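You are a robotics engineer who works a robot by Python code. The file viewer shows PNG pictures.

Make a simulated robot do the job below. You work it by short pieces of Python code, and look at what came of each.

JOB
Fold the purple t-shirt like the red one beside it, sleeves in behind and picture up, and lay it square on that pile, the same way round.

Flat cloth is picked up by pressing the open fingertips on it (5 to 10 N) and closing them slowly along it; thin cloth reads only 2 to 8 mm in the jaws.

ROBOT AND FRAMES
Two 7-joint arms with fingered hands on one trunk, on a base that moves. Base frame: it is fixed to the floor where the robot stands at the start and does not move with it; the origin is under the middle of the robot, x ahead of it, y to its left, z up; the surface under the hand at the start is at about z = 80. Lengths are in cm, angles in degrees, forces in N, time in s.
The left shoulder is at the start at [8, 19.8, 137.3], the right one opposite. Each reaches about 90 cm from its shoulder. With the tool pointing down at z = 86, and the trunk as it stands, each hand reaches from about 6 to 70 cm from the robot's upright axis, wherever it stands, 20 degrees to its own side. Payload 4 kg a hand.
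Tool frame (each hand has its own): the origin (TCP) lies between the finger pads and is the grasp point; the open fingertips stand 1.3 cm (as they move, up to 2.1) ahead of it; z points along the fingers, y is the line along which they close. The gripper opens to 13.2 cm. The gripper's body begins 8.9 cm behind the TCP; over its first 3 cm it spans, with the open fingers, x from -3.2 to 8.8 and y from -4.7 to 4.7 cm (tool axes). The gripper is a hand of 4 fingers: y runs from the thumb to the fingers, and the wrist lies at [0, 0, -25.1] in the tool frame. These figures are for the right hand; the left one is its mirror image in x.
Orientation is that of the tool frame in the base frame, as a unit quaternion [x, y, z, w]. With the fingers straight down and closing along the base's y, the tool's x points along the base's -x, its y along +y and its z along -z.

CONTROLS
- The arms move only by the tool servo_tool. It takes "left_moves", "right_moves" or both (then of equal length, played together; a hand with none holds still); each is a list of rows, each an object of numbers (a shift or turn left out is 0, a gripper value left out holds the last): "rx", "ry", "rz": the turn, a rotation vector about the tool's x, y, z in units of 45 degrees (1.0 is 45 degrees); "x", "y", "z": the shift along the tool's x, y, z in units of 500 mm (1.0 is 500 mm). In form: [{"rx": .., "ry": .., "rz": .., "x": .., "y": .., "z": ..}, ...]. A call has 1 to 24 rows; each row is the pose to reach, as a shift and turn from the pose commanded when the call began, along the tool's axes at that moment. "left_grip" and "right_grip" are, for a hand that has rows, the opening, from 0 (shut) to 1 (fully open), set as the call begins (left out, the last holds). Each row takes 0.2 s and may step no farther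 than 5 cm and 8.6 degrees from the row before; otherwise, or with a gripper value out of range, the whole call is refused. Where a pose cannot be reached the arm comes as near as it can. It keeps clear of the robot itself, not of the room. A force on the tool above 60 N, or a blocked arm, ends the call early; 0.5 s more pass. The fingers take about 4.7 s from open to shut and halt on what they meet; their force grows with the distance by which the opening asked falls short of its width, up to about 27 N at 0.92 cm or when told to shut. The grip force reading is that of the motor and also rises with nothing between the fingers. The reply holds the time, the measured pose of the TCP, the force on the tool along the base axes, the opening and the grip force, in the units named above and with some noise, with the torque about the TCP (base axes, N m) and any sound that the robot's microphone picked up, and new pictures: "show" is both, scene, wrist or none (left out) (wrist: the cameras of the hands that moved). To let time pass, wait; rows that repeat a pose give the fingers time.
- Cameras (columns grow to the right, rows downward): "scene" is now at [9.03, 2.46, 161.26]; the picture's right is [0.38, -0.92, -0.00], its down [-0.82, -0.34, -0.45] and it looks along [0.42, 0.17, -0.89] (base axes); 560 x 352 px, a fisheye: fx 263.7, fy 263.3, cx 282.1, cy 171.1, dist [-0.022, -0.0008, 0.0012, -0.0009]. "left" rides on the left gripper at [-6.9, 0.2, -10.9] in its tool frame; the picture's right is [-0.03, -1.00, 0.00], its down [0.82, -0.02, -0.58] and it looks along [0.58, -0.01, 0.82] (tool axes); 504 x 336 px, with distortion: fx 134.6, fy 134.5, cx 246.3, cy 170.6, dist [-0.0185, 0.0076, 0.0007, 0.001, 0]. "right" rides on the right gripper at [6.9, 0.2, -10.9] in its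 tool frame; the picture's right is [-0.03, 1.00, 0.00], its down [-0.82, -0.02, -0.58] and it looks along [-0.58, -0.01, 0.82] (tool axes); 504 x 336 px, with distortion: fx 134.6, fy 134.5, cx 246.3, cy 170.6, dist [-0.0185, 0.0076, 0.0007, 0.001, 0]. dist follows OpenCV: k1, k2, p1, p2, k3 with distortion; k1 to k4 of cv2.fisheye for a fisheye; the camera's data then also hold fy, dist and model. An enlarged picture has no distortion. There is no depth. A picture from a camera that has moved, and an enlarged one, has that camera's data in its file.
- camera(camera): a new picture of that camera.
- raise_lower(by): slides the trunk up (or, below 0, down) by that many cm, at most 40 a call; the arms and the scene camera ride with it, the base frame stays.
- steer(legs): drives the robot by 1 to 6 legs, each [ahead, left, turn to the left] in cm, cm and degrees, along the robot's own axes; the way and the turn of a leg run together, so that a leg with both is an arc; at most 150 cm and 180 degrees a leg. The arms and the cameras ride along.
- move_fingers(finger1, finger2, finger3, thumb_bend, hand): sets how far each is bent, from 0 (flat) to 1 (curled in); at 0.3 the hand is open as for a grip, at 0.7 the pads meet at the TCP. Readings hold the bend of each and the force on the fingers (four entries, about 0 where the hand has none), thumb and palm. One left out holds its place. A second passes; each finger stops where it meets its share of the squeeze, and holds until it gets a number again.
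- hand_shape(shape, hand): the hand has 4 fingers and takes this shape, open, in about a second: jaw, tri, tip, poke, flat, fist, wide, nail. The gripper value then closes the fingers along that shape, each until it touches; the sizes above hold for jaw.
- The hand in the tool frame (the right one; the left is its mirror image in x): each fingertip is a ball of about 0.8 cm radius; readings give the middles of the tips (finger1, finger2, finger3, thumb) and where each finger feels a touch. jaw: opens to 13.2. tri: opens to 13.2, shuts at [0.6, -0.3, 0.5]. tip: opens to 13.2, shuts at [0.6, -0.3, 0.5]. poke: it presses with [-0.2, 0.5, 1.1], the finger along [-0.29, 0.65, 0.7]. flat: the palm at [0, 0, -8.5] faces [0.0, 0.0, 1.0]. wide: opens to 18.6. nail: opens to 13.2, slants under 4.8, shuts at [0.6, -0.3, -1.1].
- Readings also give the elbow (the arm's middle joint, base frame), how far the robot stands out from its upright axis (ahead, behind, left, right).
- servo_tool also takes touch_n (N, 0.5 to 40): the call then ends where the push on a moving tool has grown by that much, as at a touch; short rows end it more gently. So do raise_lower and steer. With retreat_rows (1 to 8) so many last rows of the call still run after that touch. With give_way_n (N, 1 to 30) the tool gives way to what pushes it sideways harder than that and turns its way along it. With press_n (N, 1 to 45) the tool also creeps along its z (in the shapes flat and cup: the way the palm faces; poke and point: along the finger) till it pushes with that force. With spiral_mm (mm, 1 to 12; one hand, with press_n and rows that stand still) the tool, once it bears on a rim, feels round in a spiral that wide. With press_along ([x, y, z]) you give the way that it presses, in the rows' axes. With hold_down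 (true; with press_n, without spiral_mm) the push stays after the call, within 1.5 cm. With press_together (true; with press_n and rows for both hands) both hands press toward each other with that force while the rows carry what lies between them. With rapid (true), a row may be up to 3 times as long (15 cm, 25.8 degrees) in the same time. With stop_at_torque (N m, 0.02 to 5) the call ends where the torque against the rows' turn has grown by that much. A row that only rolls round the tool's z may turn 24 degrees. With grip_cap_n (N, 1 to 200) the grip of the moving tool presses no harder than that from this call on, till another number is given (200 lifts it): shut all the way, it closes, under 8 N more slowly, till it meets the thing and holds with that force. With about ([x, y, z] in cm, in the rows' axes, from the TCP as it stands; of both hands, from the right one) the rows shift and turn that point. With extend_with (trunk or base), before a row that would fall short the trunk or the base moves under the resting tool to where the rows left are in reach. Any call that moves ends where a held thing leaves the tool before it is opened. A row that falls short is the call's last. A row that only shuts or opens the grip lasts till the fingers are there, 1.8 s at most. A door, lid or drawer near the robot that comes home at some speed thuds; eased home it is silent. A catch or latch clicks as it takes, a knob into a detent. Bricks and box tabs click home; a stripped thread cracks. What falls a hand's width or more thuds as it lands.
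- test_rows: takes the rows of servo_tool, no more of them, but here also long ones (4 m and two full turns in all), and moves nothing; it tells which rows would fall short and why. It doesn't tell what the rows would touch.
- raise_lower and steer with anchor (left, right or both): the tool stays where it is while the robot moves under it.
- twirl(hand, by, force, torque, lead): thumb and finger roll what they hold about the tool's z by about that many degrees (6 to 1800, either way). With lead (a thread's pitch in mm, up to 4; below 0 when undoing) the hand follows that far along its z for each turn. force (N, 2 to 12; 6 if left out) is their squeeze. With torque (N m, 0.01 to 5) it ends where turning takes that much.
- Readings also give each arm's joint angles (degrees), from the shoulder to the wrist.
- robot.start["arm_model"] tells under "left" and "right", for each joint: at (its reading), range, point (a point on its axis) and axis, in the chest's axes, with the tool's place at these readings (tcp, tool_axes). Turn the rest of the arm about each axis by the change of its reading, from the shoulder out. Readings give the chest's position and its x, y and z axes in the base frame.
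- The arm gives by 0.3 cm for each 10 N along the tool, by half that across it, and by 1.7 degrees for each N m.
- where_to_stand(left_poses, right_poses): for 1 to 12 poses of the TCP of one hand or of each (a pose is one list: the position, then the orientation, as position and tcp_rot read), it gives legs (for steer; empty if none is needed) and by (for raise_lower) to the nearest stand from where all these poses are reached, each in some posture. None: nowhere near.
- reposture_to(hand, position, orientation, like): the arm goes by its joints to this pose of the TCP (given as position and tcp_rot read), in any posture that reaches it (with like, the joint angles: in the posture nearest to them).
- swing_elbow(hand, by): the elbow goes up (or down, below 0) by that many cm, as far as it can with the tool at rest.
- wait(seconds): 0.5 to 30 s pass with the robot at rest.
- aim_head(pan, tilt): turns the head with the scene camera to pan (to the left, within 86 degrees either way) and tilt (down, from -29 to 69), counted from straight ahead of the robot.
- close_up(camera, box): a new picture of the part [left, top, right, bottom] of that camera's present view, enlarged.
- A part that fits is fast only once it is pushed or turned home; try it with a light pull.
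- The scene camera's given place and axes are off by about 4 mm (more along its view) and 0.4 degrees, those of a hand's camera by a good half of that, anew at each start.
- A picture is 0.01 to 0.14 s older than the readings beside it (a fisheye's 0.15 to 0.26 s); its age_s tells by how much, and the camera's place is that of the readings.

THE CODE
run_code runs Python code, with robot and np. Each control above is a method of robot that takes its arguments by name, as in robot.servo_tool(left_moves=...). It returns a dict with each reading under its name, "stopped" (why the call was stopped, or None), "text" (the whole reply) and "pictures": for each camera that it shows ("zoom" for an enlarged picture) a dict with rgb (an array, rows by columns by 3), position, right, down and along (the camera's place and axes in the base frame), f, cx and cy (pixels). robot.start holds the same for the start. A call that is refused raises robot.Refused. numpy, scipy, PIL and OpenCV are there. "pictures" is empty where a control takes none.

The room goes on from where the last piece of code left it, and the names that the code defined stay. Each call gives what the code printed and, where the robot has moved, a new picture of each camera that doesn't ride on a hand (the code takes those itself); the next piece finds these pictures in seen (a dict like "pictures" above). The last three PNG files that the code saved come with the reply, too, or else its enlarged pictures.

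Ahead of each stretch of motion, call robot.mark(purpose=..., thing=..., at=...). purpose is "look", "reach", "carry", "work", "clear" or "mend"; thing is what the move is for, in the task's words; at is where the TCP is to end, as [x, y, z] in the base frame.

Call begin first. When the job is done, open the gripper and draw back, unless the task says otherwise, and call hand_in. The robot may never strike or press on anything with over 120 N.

Request:
begin()

```text
The code runs in /workdir/runs/start0.
t: 0.0
left_position: [34.43, 18.0, 99.92]
left_tcp_rot: [0.0, 1.0, 0.0, 0.0]
left_force: [0.0, 0.0, 0.0]
left_ft_torque: [0.0, 0.0, 0.0]
left_grip_width: 13.18
left_grasp_force: 0.0
left_shape: jaw
left_bend: [0.3, 0.3, 0.3, 0.3]
left_finger forces: [0.1, 0.1, 0.1, 0.1, 0.0, 0.1]
left_fingertips: [[-1.84, 7.32, 0.47], [1.77, 7.4, 0.52], [1.79, -7.33, 0.49], [-1.73, -7.44, 0.53]]
left_joint angles: [-3.9, -60.0, 90.1, 83.6, 117.9, 150.3, -148.2]
left_elbow: [5.0, 20.0, 116.2]
right_position: [38.41, -5.9, 102.64]
right_tcp_rot: [0.0, 1.0, 0.0, 0.0]
right_force: [0.0, 0.0, 0.0]
right_ft_torque: [0.0, 0.0, 0.0]
right_grip_width: 13.18
right_grasp_force: 0.1
right_shape: jaw
right_bend: [0.3, 0.3, 0.3, 0.3]
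right_finger forces: [0.1, 0.0, 0.1, 0.0, 0.0, 0.1]
right_fingertips: [[1.76, 7.43, 0.47], [-1.84, 7.39, 0.49], [-1.8, -7.49, 0.52], [1.76, -7.44, 0.44]]
right_joint angles: [-24.5, -39.5, 90.8, 66.7, 105.8, 163.9, 40.3]
right_elbow: [12.3, -17.8, 116.6]
trunk travel left (down, up): [-78.2, 5.8]
robot x, y, heading: [-0.2, -0.09, -0.1]
stands out: [44.0, 28.0, 28.0, 32.0]
chest position: [0.13, 0.03, 137.27]
chest axes: [[1.0, 0.0, -0.0009], [0.0, 1.0, -0.0002], [0.0009, 0.0002, 1.0]]
head pan, tilt: [22.4, 63.1]
at 0 s; pictures: scene
```

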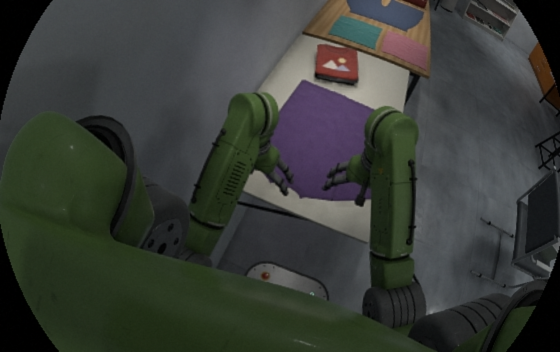

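```python
import numpy as np, cv2
from PIL import Image
print(robot.start.keys())
p=robot.start['pictures']['scene']
print({k:v for k,v in p.items() if k!='rgb'})
print(robot.start['arm_model'])
r=robot.close_up(camera='scene',box=[230,0,450,240]); print(r['text'])
z1=r['pictures']['zoom']; print({k:v for k,v in z1.items() if k!='rgb'}, z1['rgb'].shape)
Image.fromarray(z1['rgb']).save('a.png')
l=robot.camera(camera='left')['pictures']['left']; Image.fromarray(l['rgb']).resize((1008,672)).save('l.png')
rr=robot.camera(camera='right')['pictures']['right']; Image.fromarray(rr['rgb']).resize((1008,672)).save('r.png')
```

```text
dict_keys(['stopped', 'text', 't', 'left_position', 'left_tcp_rot', 'left_force', 'left_ft_torque', 'left_grip_width', 'left_grasp_force', 'left_shape', 'left_bend', 'left_finger forces', 'left_fingertips', 'left_joint angles', 'left_elbow', 'right_position', 'right_tcp_rot', 'right_force', 'right_ft_torque', 'right_grip_width', 'right_grasp_force', 'right_shape', 'right_bend', 'right_finger forces', 'right_fingertips', 'right_joint angles', 'right_elbow', 'trunk travel left (down, up)', 'robot x, y, heading', 'stands out', 'chest position', 'chest axes', 'head pan, tilt', 'pictures', 'arm_model'])
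{'position': array([  9.03,   2.46, 161.26]), 'right': array([ 3.813e-01, -9.244e-01, -1.000e-04]), 'down': array([-0.8247, -0.3401, -0.452 ]), 'along': array([ 0.4178,  0.1725, -0.892 ]), 'f': 263.7, 'cx': 282.1, 'cy': 171.1, 'fy': 263.3, 'dist': array([-0.022 , -0.0008,  0.0012, -0.0009]), 'model': 'fisheye', 'age_s': 0.197}
{'left': {'at': [-3.87, -59.99, 90.07, 83.6, 117.94, 150.28, -148.2], 'range': [[-107.0, 107.0], [-66.0, 124.0], [-26.0, 95.0], [2.0, 147.0], [-164.0, 164.0], [-164.0, 164.0], [-172.0, 172.0]], 'point': [[7.87, 19.72, 10.03], [7.87, 19.72, 0.03], [-6.63, 20.7, -8.39], [4.89, 19.93, -21.1], [15.26, 19.23, -20.47], [34.21, 17.95, -12.13], [34.22, 17.95, -19.13]], 'axis': [[-0.0009, -0.0002, 1.0], [-0.0674, -0.9977, -0.0003], [-0.0674, -0.9977, -0.0003], [-0.0674, -0.9977, -0.0003], [-0.9134, 0.0618, -0.4023], [-0.7366, 0.4563, 0.4992], [-0.0014, -0.0003, 1.0]], 'slides': [False, False, False, False, False, False, False], 'tcp': [34.24, 17.95, -37.26], 'tool_axes': [[-1.0, 0.0001, -0.0014], [0.0001, 1.0, 0.0003], [0.0014, 0.0003, -1.0]]}, 'right': {'at': [-24.51, -39.48, 90.84, 66.71, 105.83, 163.88, 40.34], 'range': [[-107.0, 107.0], [-66.0, 124.0], [-26.0, 95.0], [2.0, 147.0], [-164.0, 164.0], [-164.0, 164.0], [-172.0, 172.0]], 'point': [[7.87, -19.79, 10.02], [7.87, -19.78, 0.02], [-1.83, -24.21, -12.96], [12.16, -17.83, -20.61], [21.54, -13.56, -19.19], [38.19, -5.96, -9.41], [38.2, -5.96, -16.41]], 'axis': [[0.0009, 0.0002, -1.0], [0.4149, -0.9099, 0.0002], [0.4149, -0.9099, 0.0002], [0.4149, -0.9099, 0.0002], [0.8024, 0.366, 0.4714], [0.6607, 0.5608, -0.499], [0.0011, 0.0008, -1.0]], 'slides': [False, False, False, False, False, False, False], 'tcp': [38.22, -5.94, -34.54], 'tool_axes': [[-1.0, 0.0002, -0.0011], [0.0002, 1.0, 0.0007], [0.0011, 0.0008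, -1.0]]}}
1.67 times; it has an f, cx and cy of its own
{'position': array([  9.03,   2.46, 161.26]), 'right': array([ 3.813e-01, -9.244e-01, -1.000e-04]), 'down': array([-0.8247, -0.3401, -0.452 ]), 'along': array([ 0.4178,  0.1725, -0.892 ]), 'f': 440.7, 'cx': 126.6, 'cy': 419.8, 'age_s': 0.197} (560, 560, 3)
at 0 s; pictures: a.png, l.png, r.png
```

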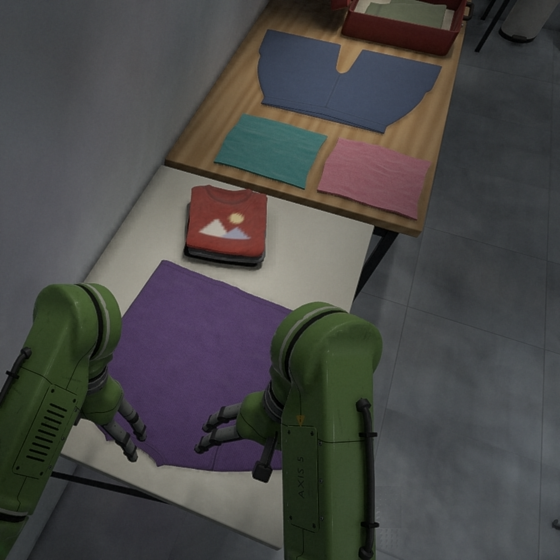

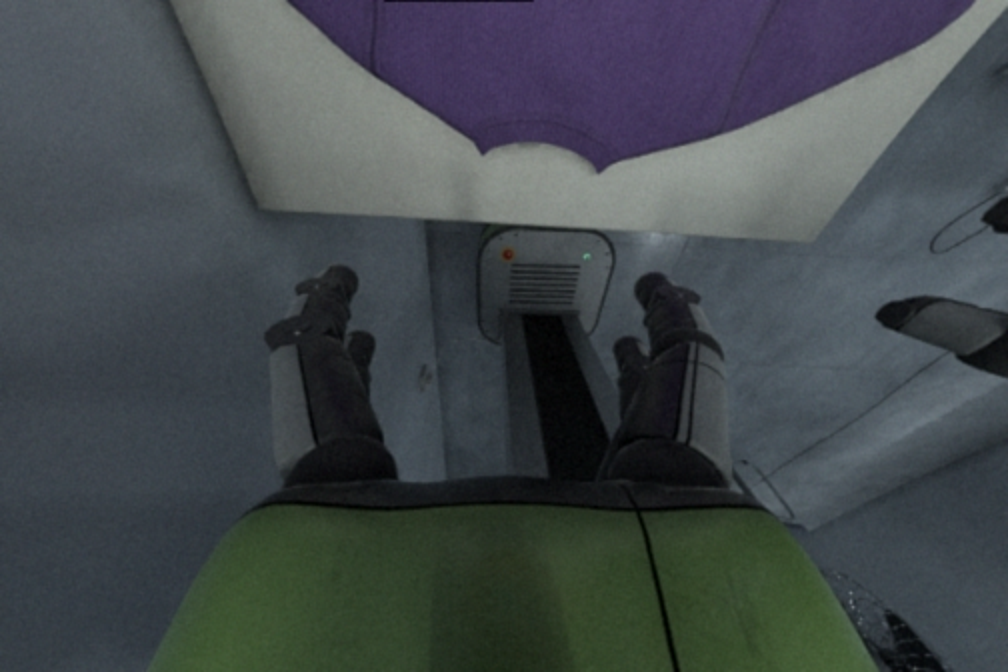

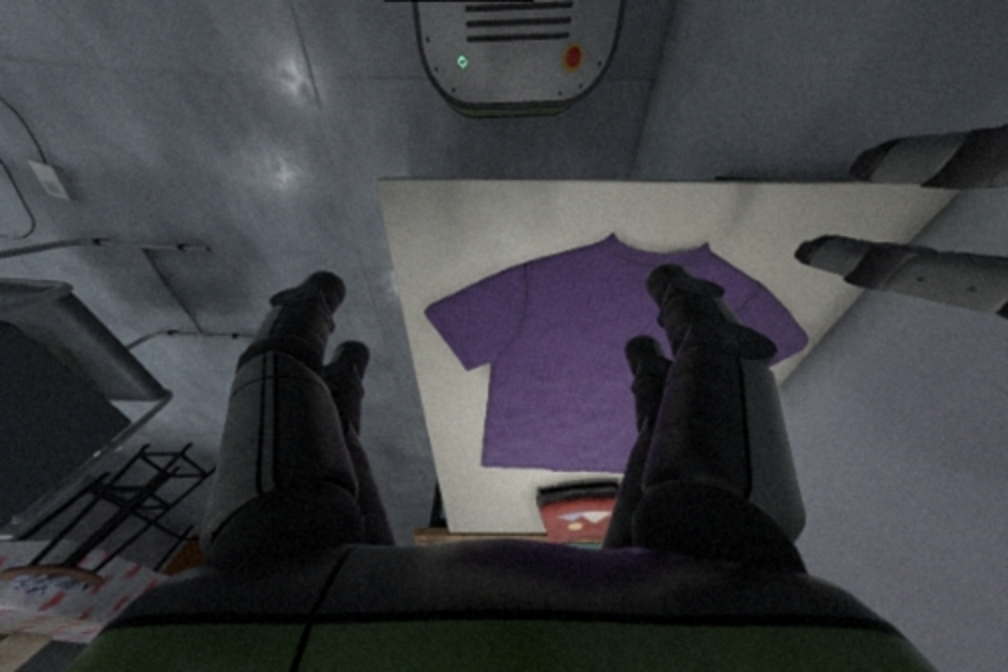

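```python
from scipy.spatial.transform import Rotation as R
def proj(p,P):
    P=np.asarray(P,float); d=P-p['position']
    x=d@p['right']; y=d@p['down']; z=d@p['along']
    fx=p['f']; fy=p.get('fy',fx)
    if p.get('model')=='fisheye':
        r=np.hypot(x,y); th=np.arctan2(r,z); k=p['dist']
        td=th*(1+k[0]*th**2+k[1]*th**4+k[2]*th**6+k[3]*th**8)
        s=td/np.maximum(r,1e-9); u=x*s; v=y*s
    else:
        z=np.where(z<1e-3,1e-3,z)
        u=x/z; v=y/z
        if 'dist' in p and p['dist'] is not None:
            k1,k2,p1,p2,k3=p['dist']; r2=u*u+v*v; c=1+k1*r2+k2*r2**2+k3*r2**3
            u,v=u*c+2*p1*u*v+p2*(r2+2*u*u), v*c+p1*(r2+2*v*v)+2*p2*u*v
    return np.stack([fx*u+p['cx'],fy*v+p['cy']],-1)
def ray(p,uv):
    K=np.array([[p['f'],0,p['cx']],[0,p.get('fy',p['f']),p['cy']],[0,0,1]])
    pts=np.array(uv,float).reshape(-1,1,2)
    if p.get('model')=='fisheye': n=cv2.fisheye.undistortPoints(pts,K,np.array(p['dist']))
    else: n=cv2.undistortPoints(pts,K,np.array(p['dist']) if 'dist' in p else None)
    n=n.reshape(-1,2)
    d=n[:,:1]*p['right']+n[:,1:]*p['down']+p['along']
    return d/np.linalg.norm(d,axis=1,keepdims=True)
def onz(p,uv,z):
    d=ray(p,uv); t=(z-p['position'][2])/d[:,2]
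    return p['position']+d*t[:,None]
def tri(obs):
    A=np.zeros((3,3));b=np.zeros(3)
    for p,uv in obs:
        d=ray(p,uv)[0]; M=np.eye(3)-np.outer(d,d); A+=M; b+=M@p['position']
    X=np.linalg.solve(A,b)
    return X,[np.round(proj(p,X)-uv,1) for p,uv in obs]
def ortho(p,z=80,xr=(25,125),yr=(-30,60),s=10,grid=10,name=None):
    xs=xr[1]-np.arange(int((xr[1]-xr[0])*s))/s; ys=yr[1]-np.arange(int((yr[1]-yr[0])*s))/s
    X,Y=np.meshgrid(xs,ys,indexing='ij')
    uv=proj(p,np.stack([X,Y,np.full_like(X,z)],-1)).astype(np.float32)
    im=cv2.remap(np.ascontiguousarray(p['rgb']),uv[...,0],uv[...,1],cv2.INTER_CUBIC)
    if grid:
        o=im.copy()
        for x in np.arange(np.ceil(xr[0]/grid)*grid,xr[1],grid):
            v=int(round((xr[1]-x)*s)); cv2.line(o,(0,v),(im.shape[1],v),(255,255,0),1); cv2.putText(im,'%d'%x,(2,v-2),0,0.45,(255,255,0),1); cv2.putText(o,'%d'%x,(2,v-2),0,0.45,(255,255,0),1)
        for y in np.arange(np.ceil(yr[0]/grid)*grid,yr[1],grid):
            u=int(round((yr[1]-y)*s)); cv2.line(o,(u,0),(u,im.shape[0]),(255,255,0),1); cv2.putText(im,'%d'%y,(u+2,12),0,0.45,(255,255,0),1); cv2.putText(o,'%d'%y,(u+2,12),0,0.45,(255,255,0),1)
        im=cv2.addWeighted(im,0.7,o,0.3,0)
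    if name: Image.fromarray(im).save(name)
    return im
print({k:v for k,v in rr.items() if k!='rgb'})
ortho(z1,name='a.png'); ortho(rr,name='r.png')
z2=robot.close_up(camera='scene',box=[305,35,370,95])['pictures']['zoom']; Image.fromarray(z2['rgb']).save('l.png')
```

```text
{'position': array([ 31.54,  -5.71, 113.55]), 'right': array([ 2.620e-02,  9.997e-01, -6.000e-04]), 'down': array([ 0.8167, -0.0211,  0.5767]), 'along': array([ 0.5765, -0.0157, -0.8169]), 'f': 134.6, 'cx': 246.3, 'cy': 170.6, 'fy': 134.5, 'dist': array([-0.0185,  0.0076,  0.0007,  0.001 ,  0.    ]), 'model': 'radial', 'age_s': 0.039}
at 0 s; pictures: a.png, r.png, l.png
```

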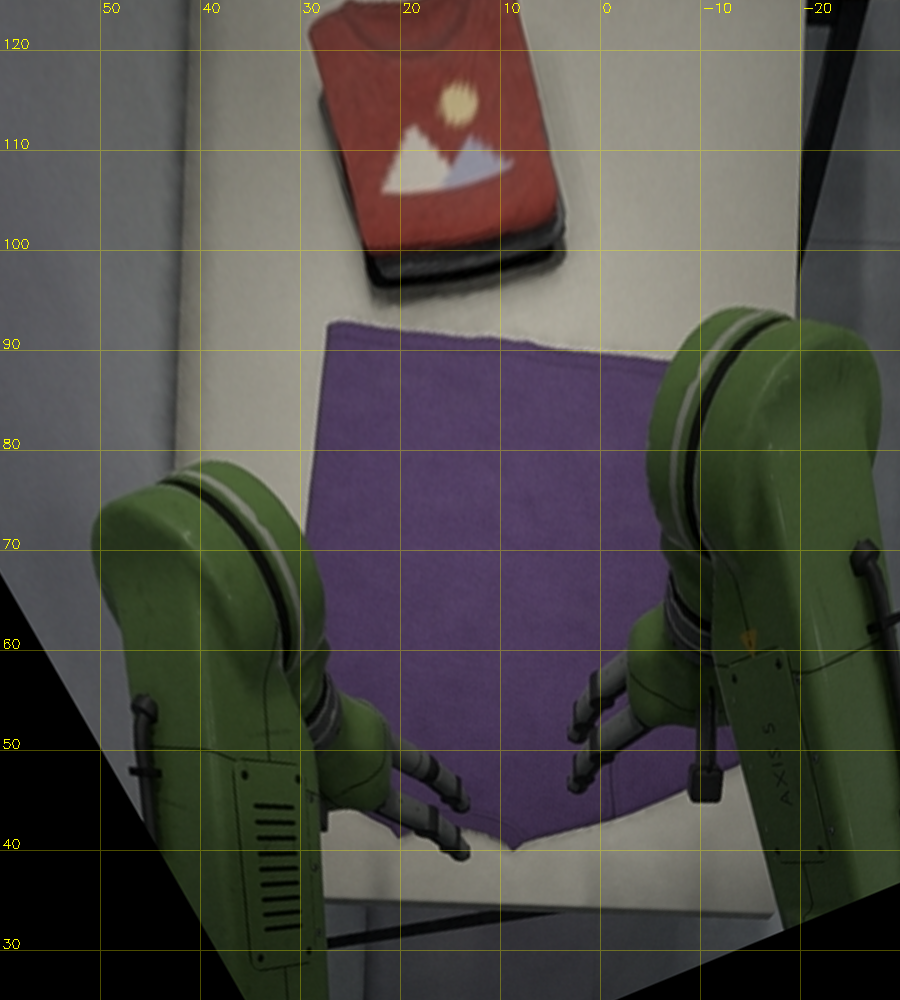

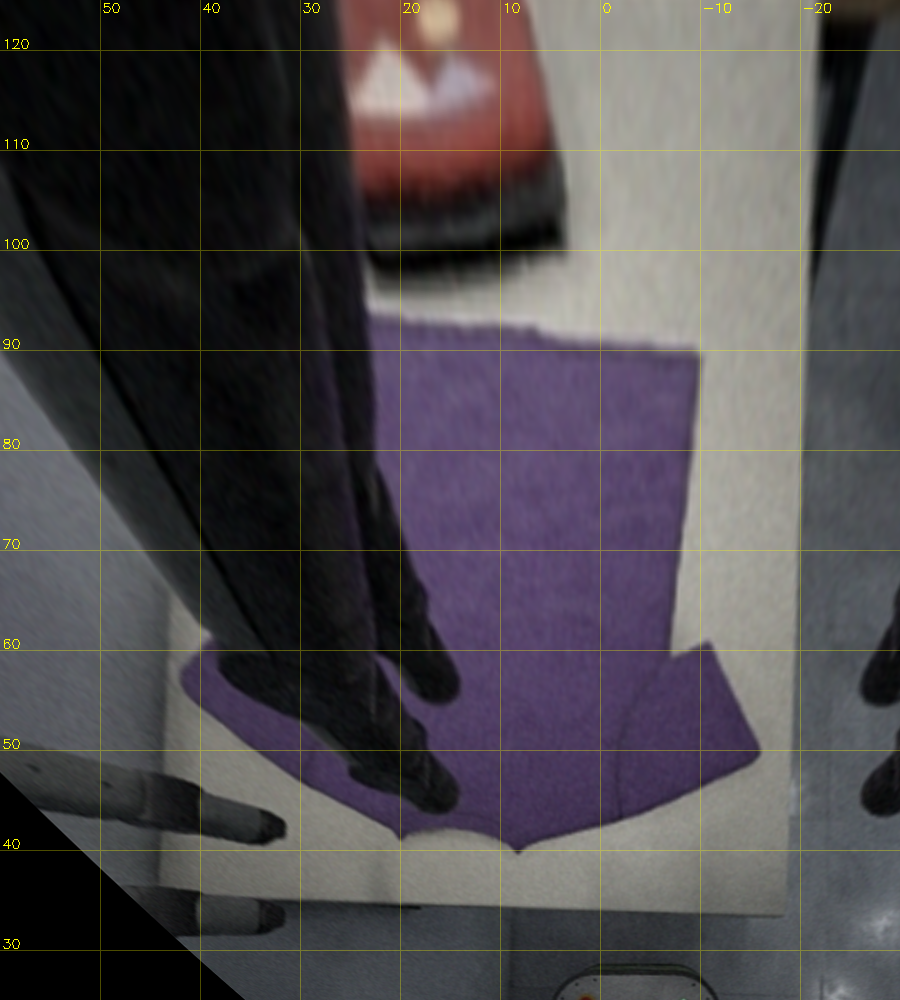

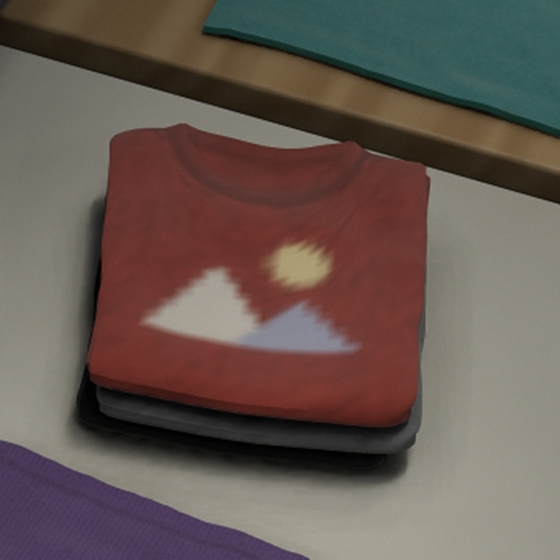

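```python
def zoom(cam,box,name=None,gain=1.0):
    z=robot.close_up(camera=cam,box=box)['pictures']['zoom']
    if name: Image.fromarray(np.clip(z['rgb'].astype(float)*gain,0,255).astype(np.uint8)).save(name)
    return z
z3=zoom('scene',[200,170,380,320],'a.png',2.0)
z4=zoom('scene',[380,0,560,260],'l.png',1.8)
z5=zoom('right',[0,0,260,300],'r.png',1.6)
```

```text
at 0 s; pictures: a.png, l.png, r.png
```

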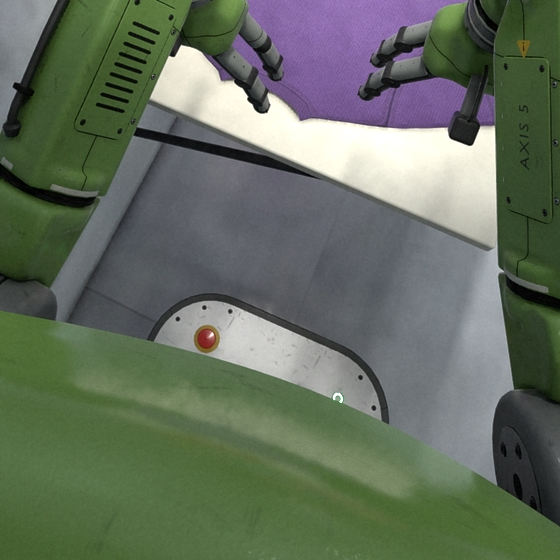

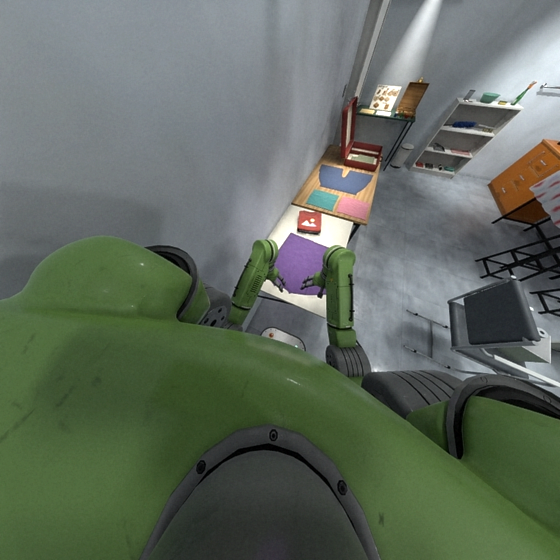

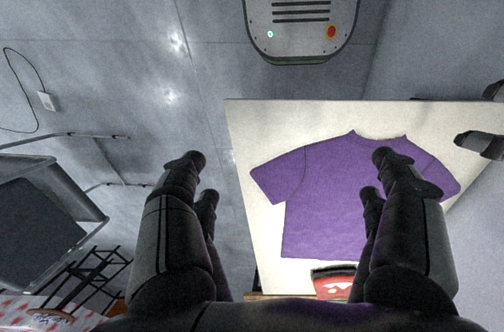

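```python
s0=robot.camera(camera='scene')['pictures']['scene']
def g(im,k): return np.clip(im.astype(float)*k,0,255).astype(np.uint8)
Image.fromarray(g(ortho(s0,z=0,xr=(-80,220),yr=(-220,80),s=3,grid=20),1.8)).save('a.png')
Image.fromarray(g(ortho(rr,z=0,xr=(-80,220),yr=(-220,80),s=3,grid=20),1.6)).save('r.png')
Image.fromarray(g(cv2.resize(s0['rgb'],None,fx=2.2,fy=2.2,interpolation=cv2.INTER_CUBIC),1.7)).save('l.png')
```

```text
at 0 s; pictures: a.png, r.png, l.png
```

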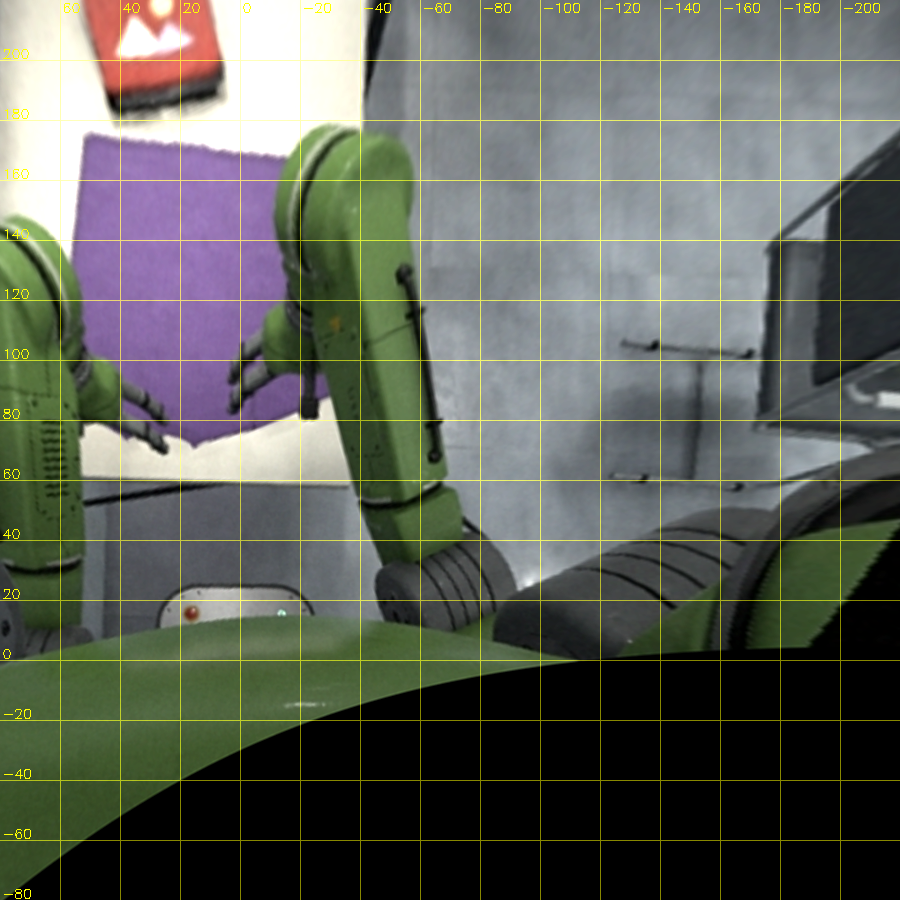

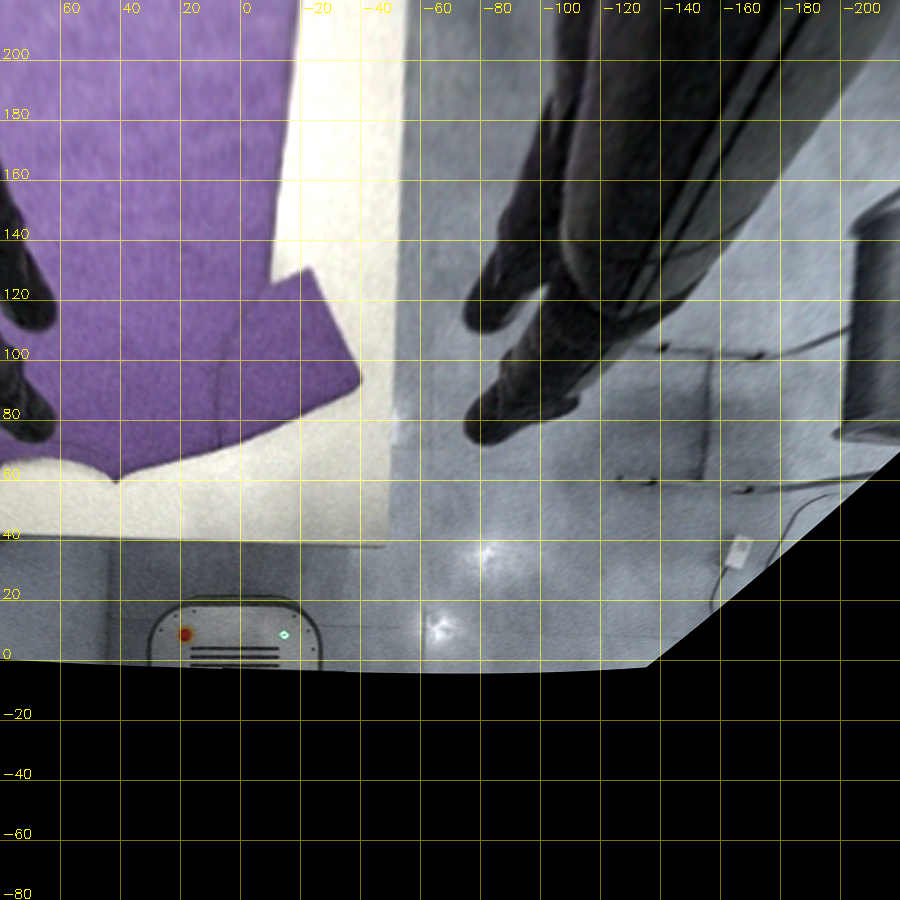

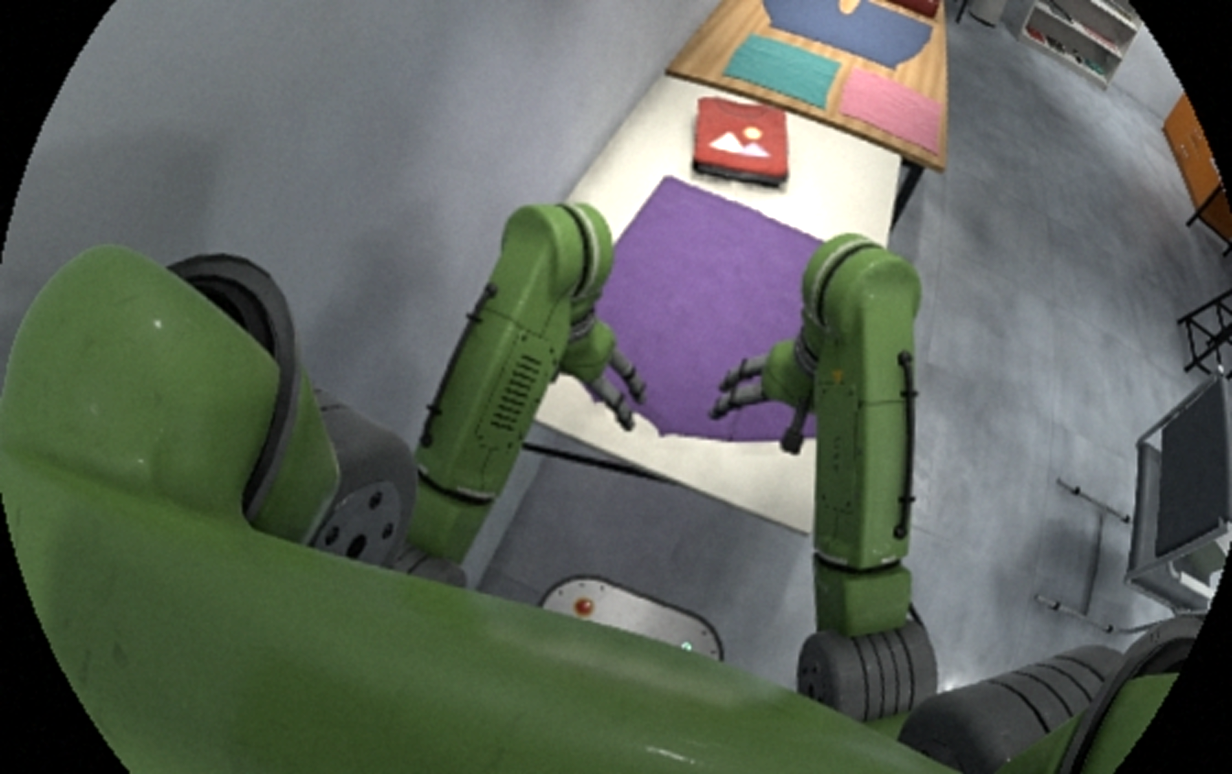

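```python
z6=zoom('scene',[280,160,340,215],'a.png',2.0)
z7=zoom('scene',[285,70,345,130],'r.png',2.0)
z8=zoom('left',[170,20,350,130],'l.png',1.8)
for uv in [(250,156),(290,157)]:
    print('column foot',onz(l,[uv],25),onz(l,[uv],30))
print('col top', ray(l,[(257,238),(310,232)]), l['position'])
print('wall foot',onz(l,[(214,112),(221,238)],0))
print('table corners',onz(l,[(129.5,104),(407,120.5)],80), onz(rr,[(190,89)],80))
print(tri([(l,(407,120.5)),(rr,(190,89))]))
print(tri([(l,(299.5,87)),(rr,(306.5,116.5))]))
```

```text
column foot [[-6.47723219 14.27571823 25.        ]] [[-3.69456691 14.50432605 30.        ]]
column foot [[ -6.59081825 -14.96678788  25.        ]] [[ -3.80153605 -13.03466695  30.        ]]
col top [[-0.87892052 -0.09271528 -0.46787028]
 [-0.78487839 -0.41618342 -0.45908308]] [ 41.29  18.2  110.83]
wall foot [[  17.7962981    42.56573635    0.        ]
 [-168.37964637   52.92154846    0.        ]]
table corners [[ 36.01008893  42.57049687  80.        ]
 [ 34.07349076 -17.91000816  80.        ]] [[ 33.39787917 -17.91089948  80.        ]]
(array([ 33.71120818, -18.16595351,  79.63871507]), [array([-1.7,  1.3]), array([-0.2,  1.6])])
(array([39.70785622,  8.03667699, 80.7753579 ]), [array([-0.4,  0.7]), array([-0.3,  0.6])])
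at 0 s; pictures: a.png, r.png, l.png
```

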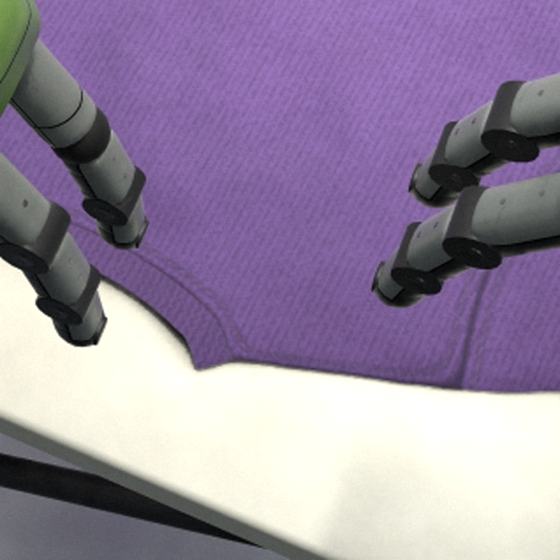

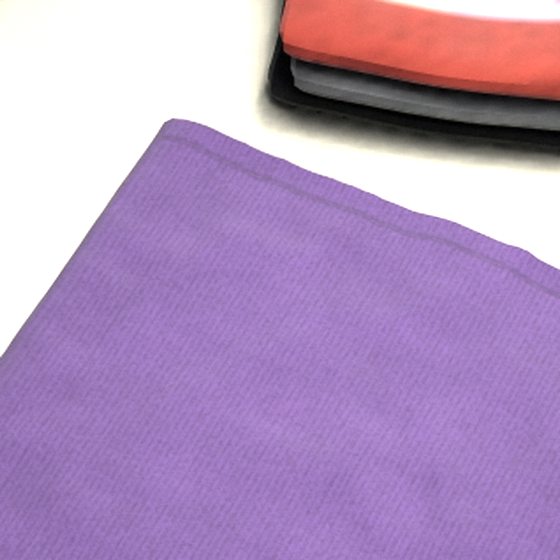

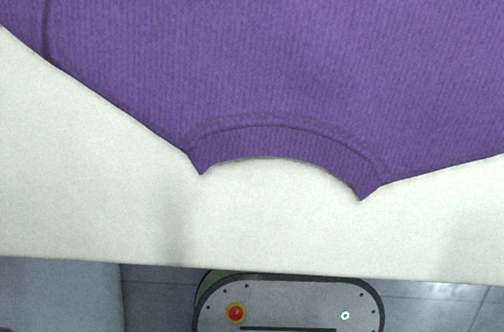

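```python
from scipy.optimize import least_squares
AM=robot.start['arm_model']
def fk(hand,q):
    m=AM[hand]; Rm=np.eye(3); t=np.zeros(3); pts=[]
    for i in range(7):
        a=np.array(m['axis'][i]); a/=np.linalg.norm(a); p=np.array(m['point'][i])
        pts.append(Rm@p+t)
        Ri=R.from_rotvec(a*np.radians(q[i]-m['at'][i])).as_matrix()
        t=Rm@(p-Ri@p)+t; Rm=Rm@Ri
    return Rm@np.array(m['tcp'])+t, Rm@np.array(m['tool_axes']).T, np.array(pts)
def Rz(a): return R.from_euler('z',a,degrees=True).as_matrix()
def ik(hand,P,Rt,stand,q0=None):
    x,y,h,zc=stand
    Pl=Rz(-h)@(np.array(P)-[x,y,zc]); Rl=Rz(-h)@Rt
    rg=np.array(AM[hand]['range']); q0=np.array(AM[hand]['at'] if q0 is None else q0,float)
    q0=np.clip(q0,rg[:,0]+1.01,rg[:,1]-1.01)
    def f(q):
        p,Rm,_=fk(hand,q)
        return np.r_[p-Pl,30*R.from_matrix(Rm@Rl.T).as_rotvec(),0.001*(q-q0)]
    s=least_squares(f,q0,bounds=(rg[:,0]+1,rg[:,1]-1))
    pts=fk(hand,s.x)[2]@Rz(h).T+[x,y,zc]
    return s.x,np.linalg.norm(s.fun[:6]),pts
R0=R.from_quat([0,1,0,0]).as_matrix()
def down(yaw): return Rz(yaw)@R0     # yaw 0: tool y along +Y
def tilt(Rt,dirdeg,ang):
    # fingers swing toward the horizontal direction dirdeg by ang
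    d=np.array([np.cos(np.radians(dirdeg)),np.sin(np.radians(dirdeg)),0]); ax=np.cross([0,0,-1],d)
    return R.from_rotvec(ax*np.radians(ang)).as_matrix()@Rt
SO=np.array([40.5,14.2]); SA=-6.2
def S(u,v,z=81.5): 
    w=Rz(SA)@[u,v,0]; return np.array([SO[0]+w[0],SO[1]+w[1],z])
yawS=180+SA
tests={'left':[(S(15,23),down(yawS)),(S(15,10,92),down(yawS)),(S(15,0,83),tilt(down(yawS),90+SA,30)),(S(15,-23,88),down(yawS)),(S(15,-23),down(yawS)),(S(15,-10,92),down(yawS)),(S(15,0,83),tilt(down(yawS),-90+SA,25))],
 'right':[(S(47.5,16),down(yawS)),(S(47.5,10,86),down(yawS)),(S(47.5,6,83),tilt(down(yawS),90+SA,30)),(S(47.5,-16,88),down(yawS)),(S(47.5,-16),down(yawS)),(S(47.5,-10,86),down(yawS)),(S(47.5,-6,83),tilt(down(yawS),-90+SA,25))]}
for stand in [(68,-31,84,137.3),(68,-33,84,130),(64,-31,70,130),(62,-30,60,130)]:
    print(stand)
    for hand in tests:
        q=np.array(AM[hand]['at']); q[6]+= 90 if hand=='left' else -90
        for P,Rt in tests[hand]:
            q,e,pts=ik(hand,P,Rt,stand,q); print('  ',hand,np.round(P),np.round(q),round(e,2),'elbow',np.round(pts[3]))
```

```text
(68, -31, 84, 137.3)
   left [58. 35. 82.] [ -3.  61. -12.  19. 157.  81. -21.] 0.19 elbow [ 54.   8. 121.]
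   left [56. 23. 92.] [ -3.  84. -25.   3. 153.  91. -24.] 11.43 elbow [ 55.  11. 130.]
   left [55. 13. 83.] [-18.  60. -25.   3. 134.  38.  41.] 23.45 elbow [ 60.   4. 117.]
   left [ 53. -10.  88.] [-13.  59. -25.   3. 154.  89. -13.] 30.65 elbow [ 58.   4. 117.]
   left [ 53. -10.  82.] [-13.  52. -25.   3. 160.  72.  -7.] 26.69 elbow [ 57.   2. 114.]
   left [54.  3. 92.] [ -6.  74. -25.   3. 149. 100. -25.] 25.05 elbow [ 56.   9. 125.]
   left [55. 13. 83.] [ -3.  72. -25.   3. 151. 100. -28.] 6.48 elbow [ 54.   9. 124.]
   right [89. 25. 82.] [ -5.  18.  31.  36. 148. 102. -27.] 0.0 elbow [ 89.  -5. 113.]
   right [89. 19. 86.] [ -6.  -4.  50.  50. 140. 118. -34.] 0.0 elbow [ 89. -12. 112.]
   right [88. 15. 83.] [ -9. -33.  42.  83. 154.  74. -10.] 0.0 elbow [ 89. -28. 107.]
   right [86. -7. 88.] [-14. -65.  63.  98. 140. 119. -26.] 0.0 elbow [ 90. -37. 113.]
   right [86. -7. 82.] [-14. -58.  54.  92. 146. 106. -20.] 0.0 elbow [ 90. -37. 111.]
   right [87. -1. 86.] [-10. -52.  64.  85. 140. 119. -30.] 0.0 elbow [ 89. -32. 111.]
   right [87.  3. 83.] [ -6. -19.  63.  41. 127. 142. -49.] 0.0 elbow [ 88. -16. 112.]
(68, -33, 84, 130)
   left [58. 35. 82.] [ -2.  51.   7.  25. 149. 100. -29.] 0.0 elbow [ 54.   6. 114.]
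   left [56. 23. 92.] [ -3.  -3.  71.  40. 126. 140. -51.] 0.0 elbow [ 52.  -7. 111.]
   left [55. 13. 83.] [ -6. -46.  52.  96. 152.  85. -19.] 0.0 elbow [ 48. -30. 102.]
   left [ 53. -10.  88.] [-10. -65.  49. 127. 124. 143. -46.] 0.0 elbow [ 45. -39. 106.]
   left [ 53. -10.  82.] [-10. -58.  36. 123. 135. 126. -35.] 0.0 elbow [ 44. -40. 104.]
   left [54.  3. 92.] [ -5. -57.  85.  86. 117. 152. -58.] 0.0 elbow [ 49. -26. 108.]
   left [55. 13. 83.] [ -3.  -1.  62.  31. 110. 160. -68.] 0.0 elbow [ 52.  -7. 108.]
   right [89. 25. 82.] [ -5.  19.  37.  38. 141. 116. -33.] 0.0 elbow [ 89.  -6. 108.]
   right [89. 19. 86.] [ -6.  -1.  58.  47. 132. 132. -42.] 0.0 elbow [ 89. -11. 107.]
   right [88. 15. 83.] [ -9. -32.  48.  88. 149.  89. -17.] 0.0 elbow [ 89. -28. 101.]
   right [86. -7. 88.] [-13. -65.  72. 101. 126. 140. -41.] 0.0 elbow [ 90. -37. 107.]
   right [86. -7. 82.] [-13. -58.  60.  99. 136. 126. -31.] 0.0 elbow [ 90. -37. 104.]
   right [87. -1. 86.] [-10. -52.  74.  86. 128. 137. -42.] 0.0 elbow [ 89. -31. 105.]
   right [87.  3. 83.] [ -6. -21.  79.  32. 115. 157. -61.] 0.0 elbow [ 88. -17. 109.]
(64, -31, 70, 130)
   left [58. 35. 82.] [  9.  23.  33.  37. 142. 115. -34.] 0.0 elbow [ 52.   5. 108.]
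   left [56. 23. 92.] [  8. -21.  82.  50. 122. 145. -52.] 0.0 elbow [ 50.  -7. 109.]
   left [55. 13. 83.] [  1. -60.  53. 104. 150.  81.  -9.] 0.0 elbow [ 44. -29. 104.]
   left [ 53. -10.  88.] [-16. -65.  29. 143. 127. 138. -23.] 0.0 elbow [ 35. -35. 107.]
   left [ 53. -10.  82.] [-16. -60.  19. 137. 139. 120. -11.] 0.0 elbow [ 35. -35. 106.]
   left [54.  3. 92.] [  2. -65.  76. 105. 113. 156. -56.] 0.0 elbow [ 46. -25. 107.]
   left [55. 13. 83.] [  8. -20.  76.  37. 109. 163. -67.] 0.0 elbow [ 50.  -7. 108.]
   right [89. 25. 82.] [-16.  31.  27.  32. 144. 110. -34.] 0.0 elbow [ 87.  -5. 110.]
   right [89. 19. 86.] [-16.   9.  51.  43. 134. 128. -44.] 0.0 elbow [ 87. -11. 108.]
   right [88. 15. 83.] [-17. -24.  45.  84. 152.  89. -23.] 0.0 elbow [ 85. -28. 100.]
   right [86. -7. 88.] [-18. -65.  82.  89. 129. 136. -46.] 0.0 elbow [ 85. -37. 108.]
   right [86. -7. 82.] [-18. -58.  71.  86. 138. 123. -38.] 0.0 elbow [ 85. -38. 106.]
   right [87. -1. 86.] [-17. -49.  81.  74. 131. 133. -46.] 0.0 elbow [ 85. -31. 107.]
   right [87.  3. 83.] [-16. -11.  75.  25. 117. 153. -61.] 0.0 elbow [ 86. -17. 110.]
(62, -30, 60, 130)
   left [58. 35. 82.] [ 20.  11.  43.  43. 139. 120. -36.] 0.0 elbow [ 52.   5. 107.]
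   left [56. 23. 92.] [ 18. -32.  87.  57. 121. 146. -53.] 0.0 elbow [ 50.  -6. 109.]
   left [55. 13. 83.] [  9. -65.  49. 111. 150.  78.  -6.] 0.0 elbow [ 43. -29. 106.]
   left [ 53. -10.  88.] [-23. -65.  25. 146. 128. 138.  -5.] 1.6 elbow [ 30. -27. 108.]
   left [ 53. -10.  82.] [-23. -63.  13. 142. 143. 113.  10.] 0.0 elbow [ 28. -29. 109.]
   left [54.  3. 92.] [ 11. -65.  64. 118. 107. 163. -61.] 0.0 elbow [ 45. -24. 106.]
   left [55. 13. 83.] [ 18. -31.  82.  42. 109. 163. -67.] 0.0 elbow [ 50.  -7. 108.]
   right [89. 25. 82.] [-24.  46.  14.  26. 148. 103. -32.] 0.0 elbow [ 86.  -5. 113.]
   right [89. 19. 86.] [-24.  18.  42.  40. 136. 126. -44.] 0.0 elbow [ 85. -11. 109.]
   right [88. 15. 83.] [-24. -16.  40.  82. 153.  90. -27.] 0.0 elbow [ 84. -28. 100.]
   right [86. -7. 88.] [-24. -57.  82.  83. 127. 138. -53.] 0.0 elbow [ 83. -37. 107.]
   right [86. -7. 82.] [-24. -51.  70.  81. 136. 125. -44.] 0.0 elbow [ 83. -37. 105.]
   right [87. -1. 86.] [-24. -41.  78.  69. 130. 135. -50.] 0.0 elbow [ 83. -31. 106.]
   right [87.  3. 83.] [-24.  -1.  67.  23. 117. 152. -63.] 0.0 elbow [ 85. -17. 110.]
at 0 s; pictures: none, as the robot has not moved
```

```python
def leg_to(cur,goal):
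    th=np.radians(goal[2]-cur[2]); d=Rz(-cur[2])[:2,:2]@(np.array(goal[:2])-cur[:2])
    if abs(th)>1e-4:
        d=Rz(-np.degrees(th)/2)[:2,:2]@d*(th/2)/np.sin(th/2)
    return [float(d[0]),float(d[1]),float(np.degrees(th))]
st=robot.start
leg=leg_to(np.array(st['robot x, y, heading']),[66,-32.5,75]); print(leg)
robot.mark(purpose='reach',thing='purple t-shirt',at=[57.5,9.0,100])
st=robot.steer(legs=[leg]); print(st['text'])
```

```text
[35.32244203565384, -70.95532826598094, 75.1]
t: 4.5
left_position: [57.6, 4.5, 99.9]
left_tcp_rot: [-0.611, 0.792, -0.001, 0.0]
left_force: [1.0, 0.3, 0.8]
left_ft_torque: [-0.03, 0.09, 0.04]
left_grip_width: 13.18
left_grasp_force: 0.1
left_shape: jaw
left_bend: [0.3, 0.3, 0.3, 0.3]
left_finger forces: [0.0, 0.0, 0.1, 0.0, 0.1, 0.1]
left_fingertips: [[-1.84, 7.32, 0.47], [1.77, 7.4, 0.52], [1.79, -7.33, 0.49], [-1.73, -7.44, 0.53]]
left_joint angles: [-3.9, -60.0, 90.1, 83.5, 117.9, 150.3, -148.2]
left_elbow: [48.3, -23.4, 116.2]
right_position: [81.71, 2.27, 102.68]
right_tcp_rot: [-0.611, 0.792, -0.001, 0.0]
right_force: [-0.1, -0.7, 1.5]
right_ft_torque: [0.21, 0.04, 0.08]
right_grip_width: 13.18
right_grasp_force: 0.0
right_shape: jaw
right_bend: [0.3, 0.3, 0.3, 0.3]
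right_finger forces: [0.1, 0.0, 0.0, 0.0, 0.0, 0.0]
right_fingertips: [[1.76, 7.43, 0.47], [-1.84, 7.39, 0.49], [-1.8, -7.49, 0.52], [1.76, -7.44, 0.44]]
right_joint angles: [-24.5, -39.5, 91.0, 66.6, 105.8, 163.9, 40.3]
right_elbow: [86.7, -26.0, 116.7]
trunk travel left (down, up): [-78.2, 5.8]
robot x, y, heading: [66.63, -33.19, 75.2]
stands out: [44.0, 28.0, 28.0, 32.0]
chest position: [66.21, -33.23, 137.27]
chest axes: [[0.2541, 0.9672, -0.0002], [-0.9672, 0.2541, -0.0013], [-0.0012, 0.0005, 1.0]]
head pan, tilt: [22.4, 63.1]
cut short: leg 1
at 4 s; pictures: scene
```

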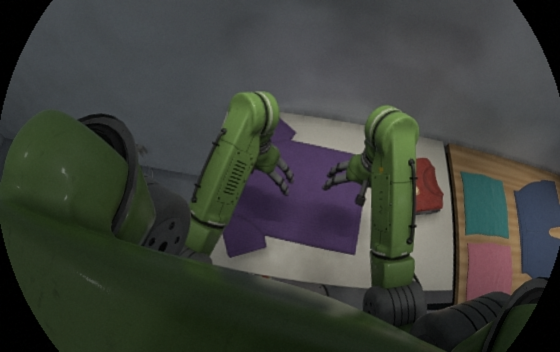

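```python
print(st['stopped'], [k for k in st.keys() if k not in robot.start])
def cam(c): return robot.camera(camera=c)['pictures'][c]
s1=cam('scene'); l1=cam('left'); r1=cam('right')
z9=zoom('scene',[200,90,470,300])
ortho(z9,xr=(30,135),yr=(-25,50),name='a.png')
Image.fromarray(l1['rgb']).resize((1008,672)).save('l.png');Image.fromarray(r1['rgb']).resize((1008,672)).save('r.png')
```

```text
None ['cut short']
at 4 s; pictures: a.png, l.png, r.png
```

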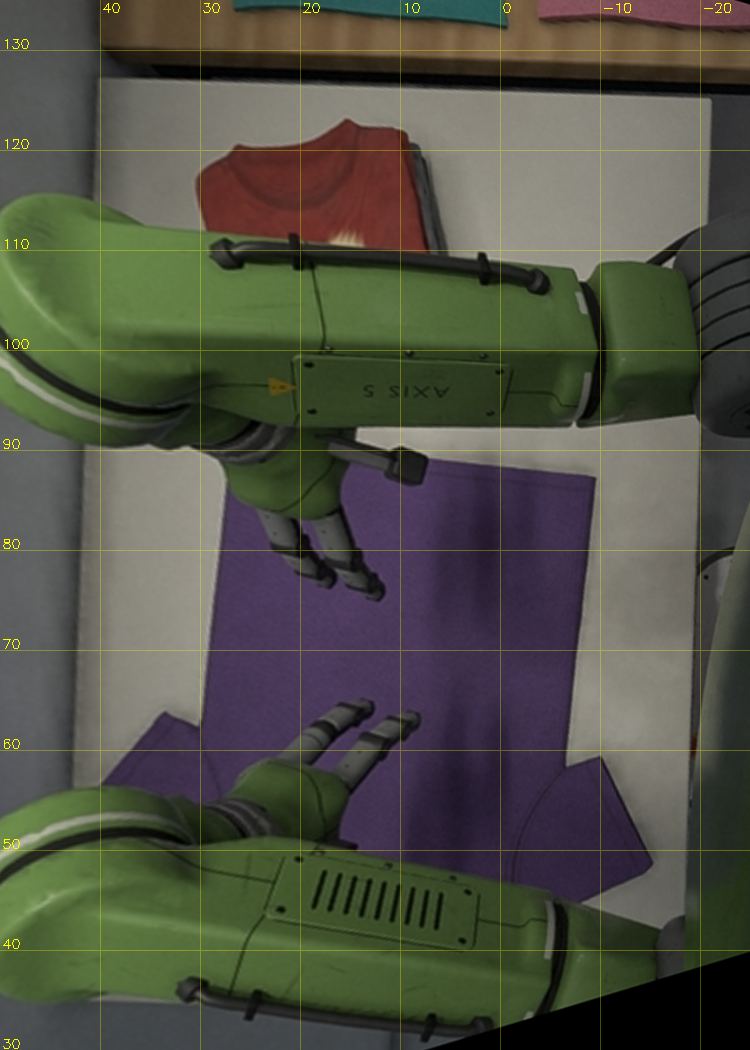

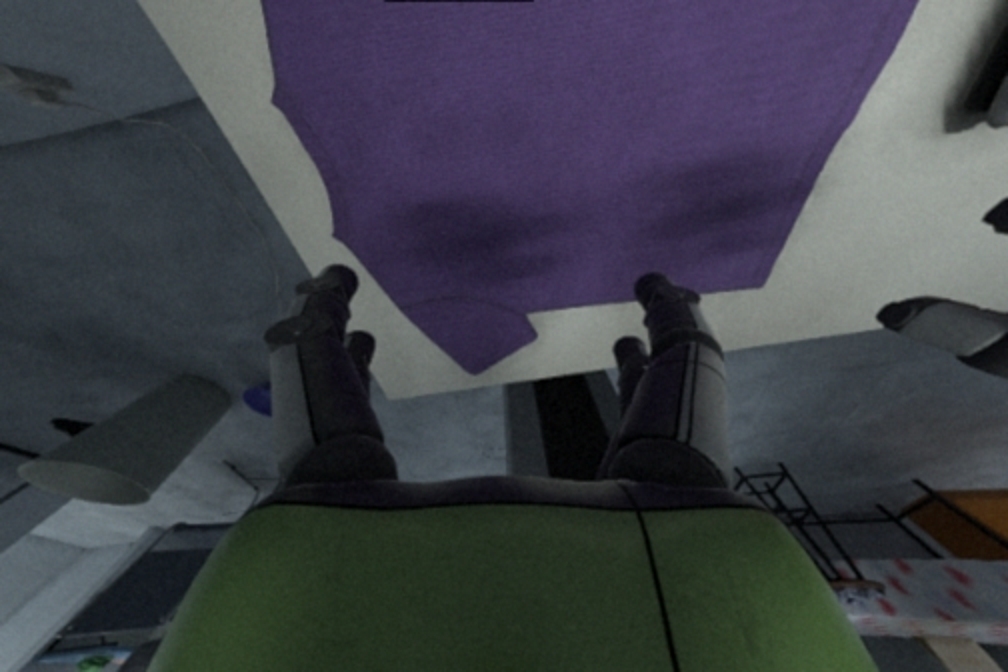

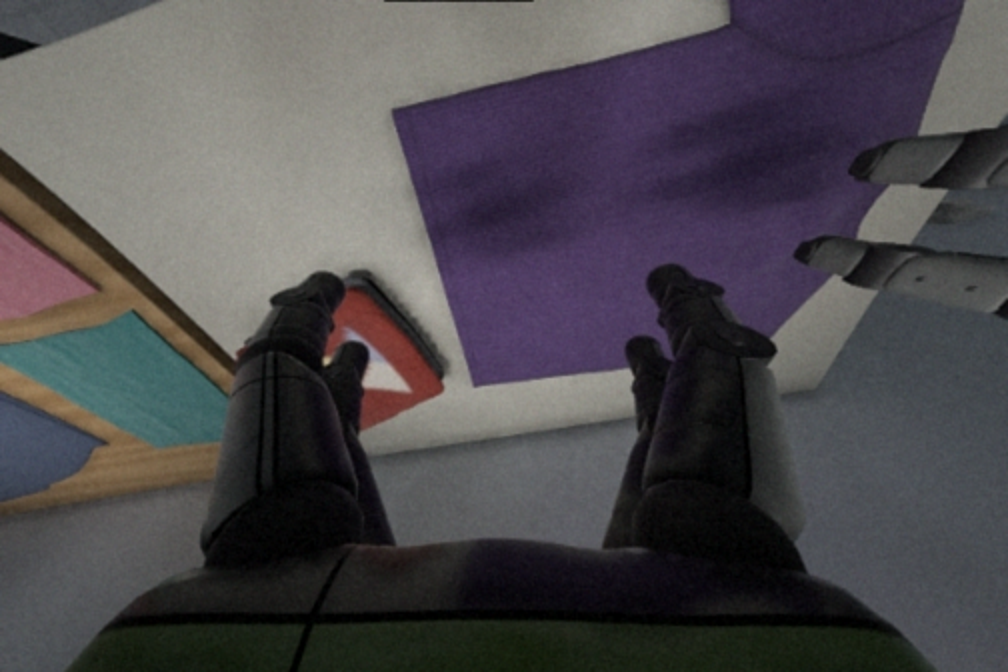

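```python
def W2(p,xr,yr,s,uv,z=80):  # ortho pixel -> picture pixel
    return proj(p,[xr[1]-uv[1]/s,yr[1]-uv[0]/s,z])
o9=lambda uv: W2(z9,(30,135),(-25,50),10,uv)
for nm,obs in {'hemR':[(z9,o9((596,477))),(l1,(382,143.2)),(r1,(196,54.3))],
 'armpitR':[(z9,o9((566,767))),(l1,(263,156.2)),(r1,(365.5,12))],
 'sleeve tipR':[(z9,o9((653,863))),(l1,(237.7,187.3))],
 'sleeve botR':[(z9,o9((601,756))),(l1,(269,168.3))],
 'neckL':[(l1,(135.7,50)),],
 }.items():
    if len(obs)>1: print(nm,tri(obs))
    print('   ',[np.round(onz(p,[uv],80.4)[0],1) for p,uv in obs])
print('neckR',onz(l1,[(165.5,117.5)],80.4),'hemL',onz(r1,[(236.5,193)],80.4))
# pile from both stands
print('neck pts',tri([(z2,(355,142)),(z9,o9((346,119)))]),tri([(z2,(185,124)),(z9,o9((236,145)))]))
ortho(r1,z=80.4,xr=(30,135),yr=(-25,50),name='r.png'); ortho(l1,z=80.4,xr=(30,135),yr=(-25,50),name='l.png')
zz=zoom('scene',[400,145,470,225],'a.png',1.5)
```

```text
hemR (array([87.7057993 , -9.73571808, 80.6711634 ]), [array([3.2, 0.5]), array([-2.3,  2.3]), array([2.5, 3.5])])
    [array([87.2, -9.7, 80.4]), array([88.3, -9.4, 80.4]), array([ 88. , -10.4,  80.4])]
armpitR (array([58.80958595, -6.77389895, 80.39050829]), [array([2.3, 0.8]), array([-2.,  2.]), array([-2.3,  4.5])])
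    [array([58.3, -6.7, 80.4]), array([59.4, -6.3, 80.4]), array([58.6, -7.2, 80.4])]
sleeve tipR (array([ 49.45650351, -15.40393804,  80.27181101]), [array([3.6, 0.9]), array([-2.2,  0.6])])
    [array([ 48.8, -15.3,  80.4]), array([ 50.2, -15.2,  80.4])]
sleeve botR (array([ 59.93557319, -10.19220044,  80.86331534]), [array([2.5, 0. ]), array([-1.6,  0.6])])
    [array([ 59.4, -10.2,  80.4]), array([ 60.4, -10.4,  80.4])]
    [array([41.6, 19.2, 80.4])]
neckR [[40.31452401  8.15649506 80.4       ]] hemL [[92.19654536 26.18503165 80.4       ]]
neck pts (array([119.54515753,  13.05154185,  85.32452834]), [array([1.7, 3.3]), array([ 0.7, -1. ])]) (array([117.11579095,  23.35255905,  85.33576724]), [array([1.7, 3.5]), array([ 0.7, -1. ])])
at 4 s; pictures: r.png, l.png, a.png
```

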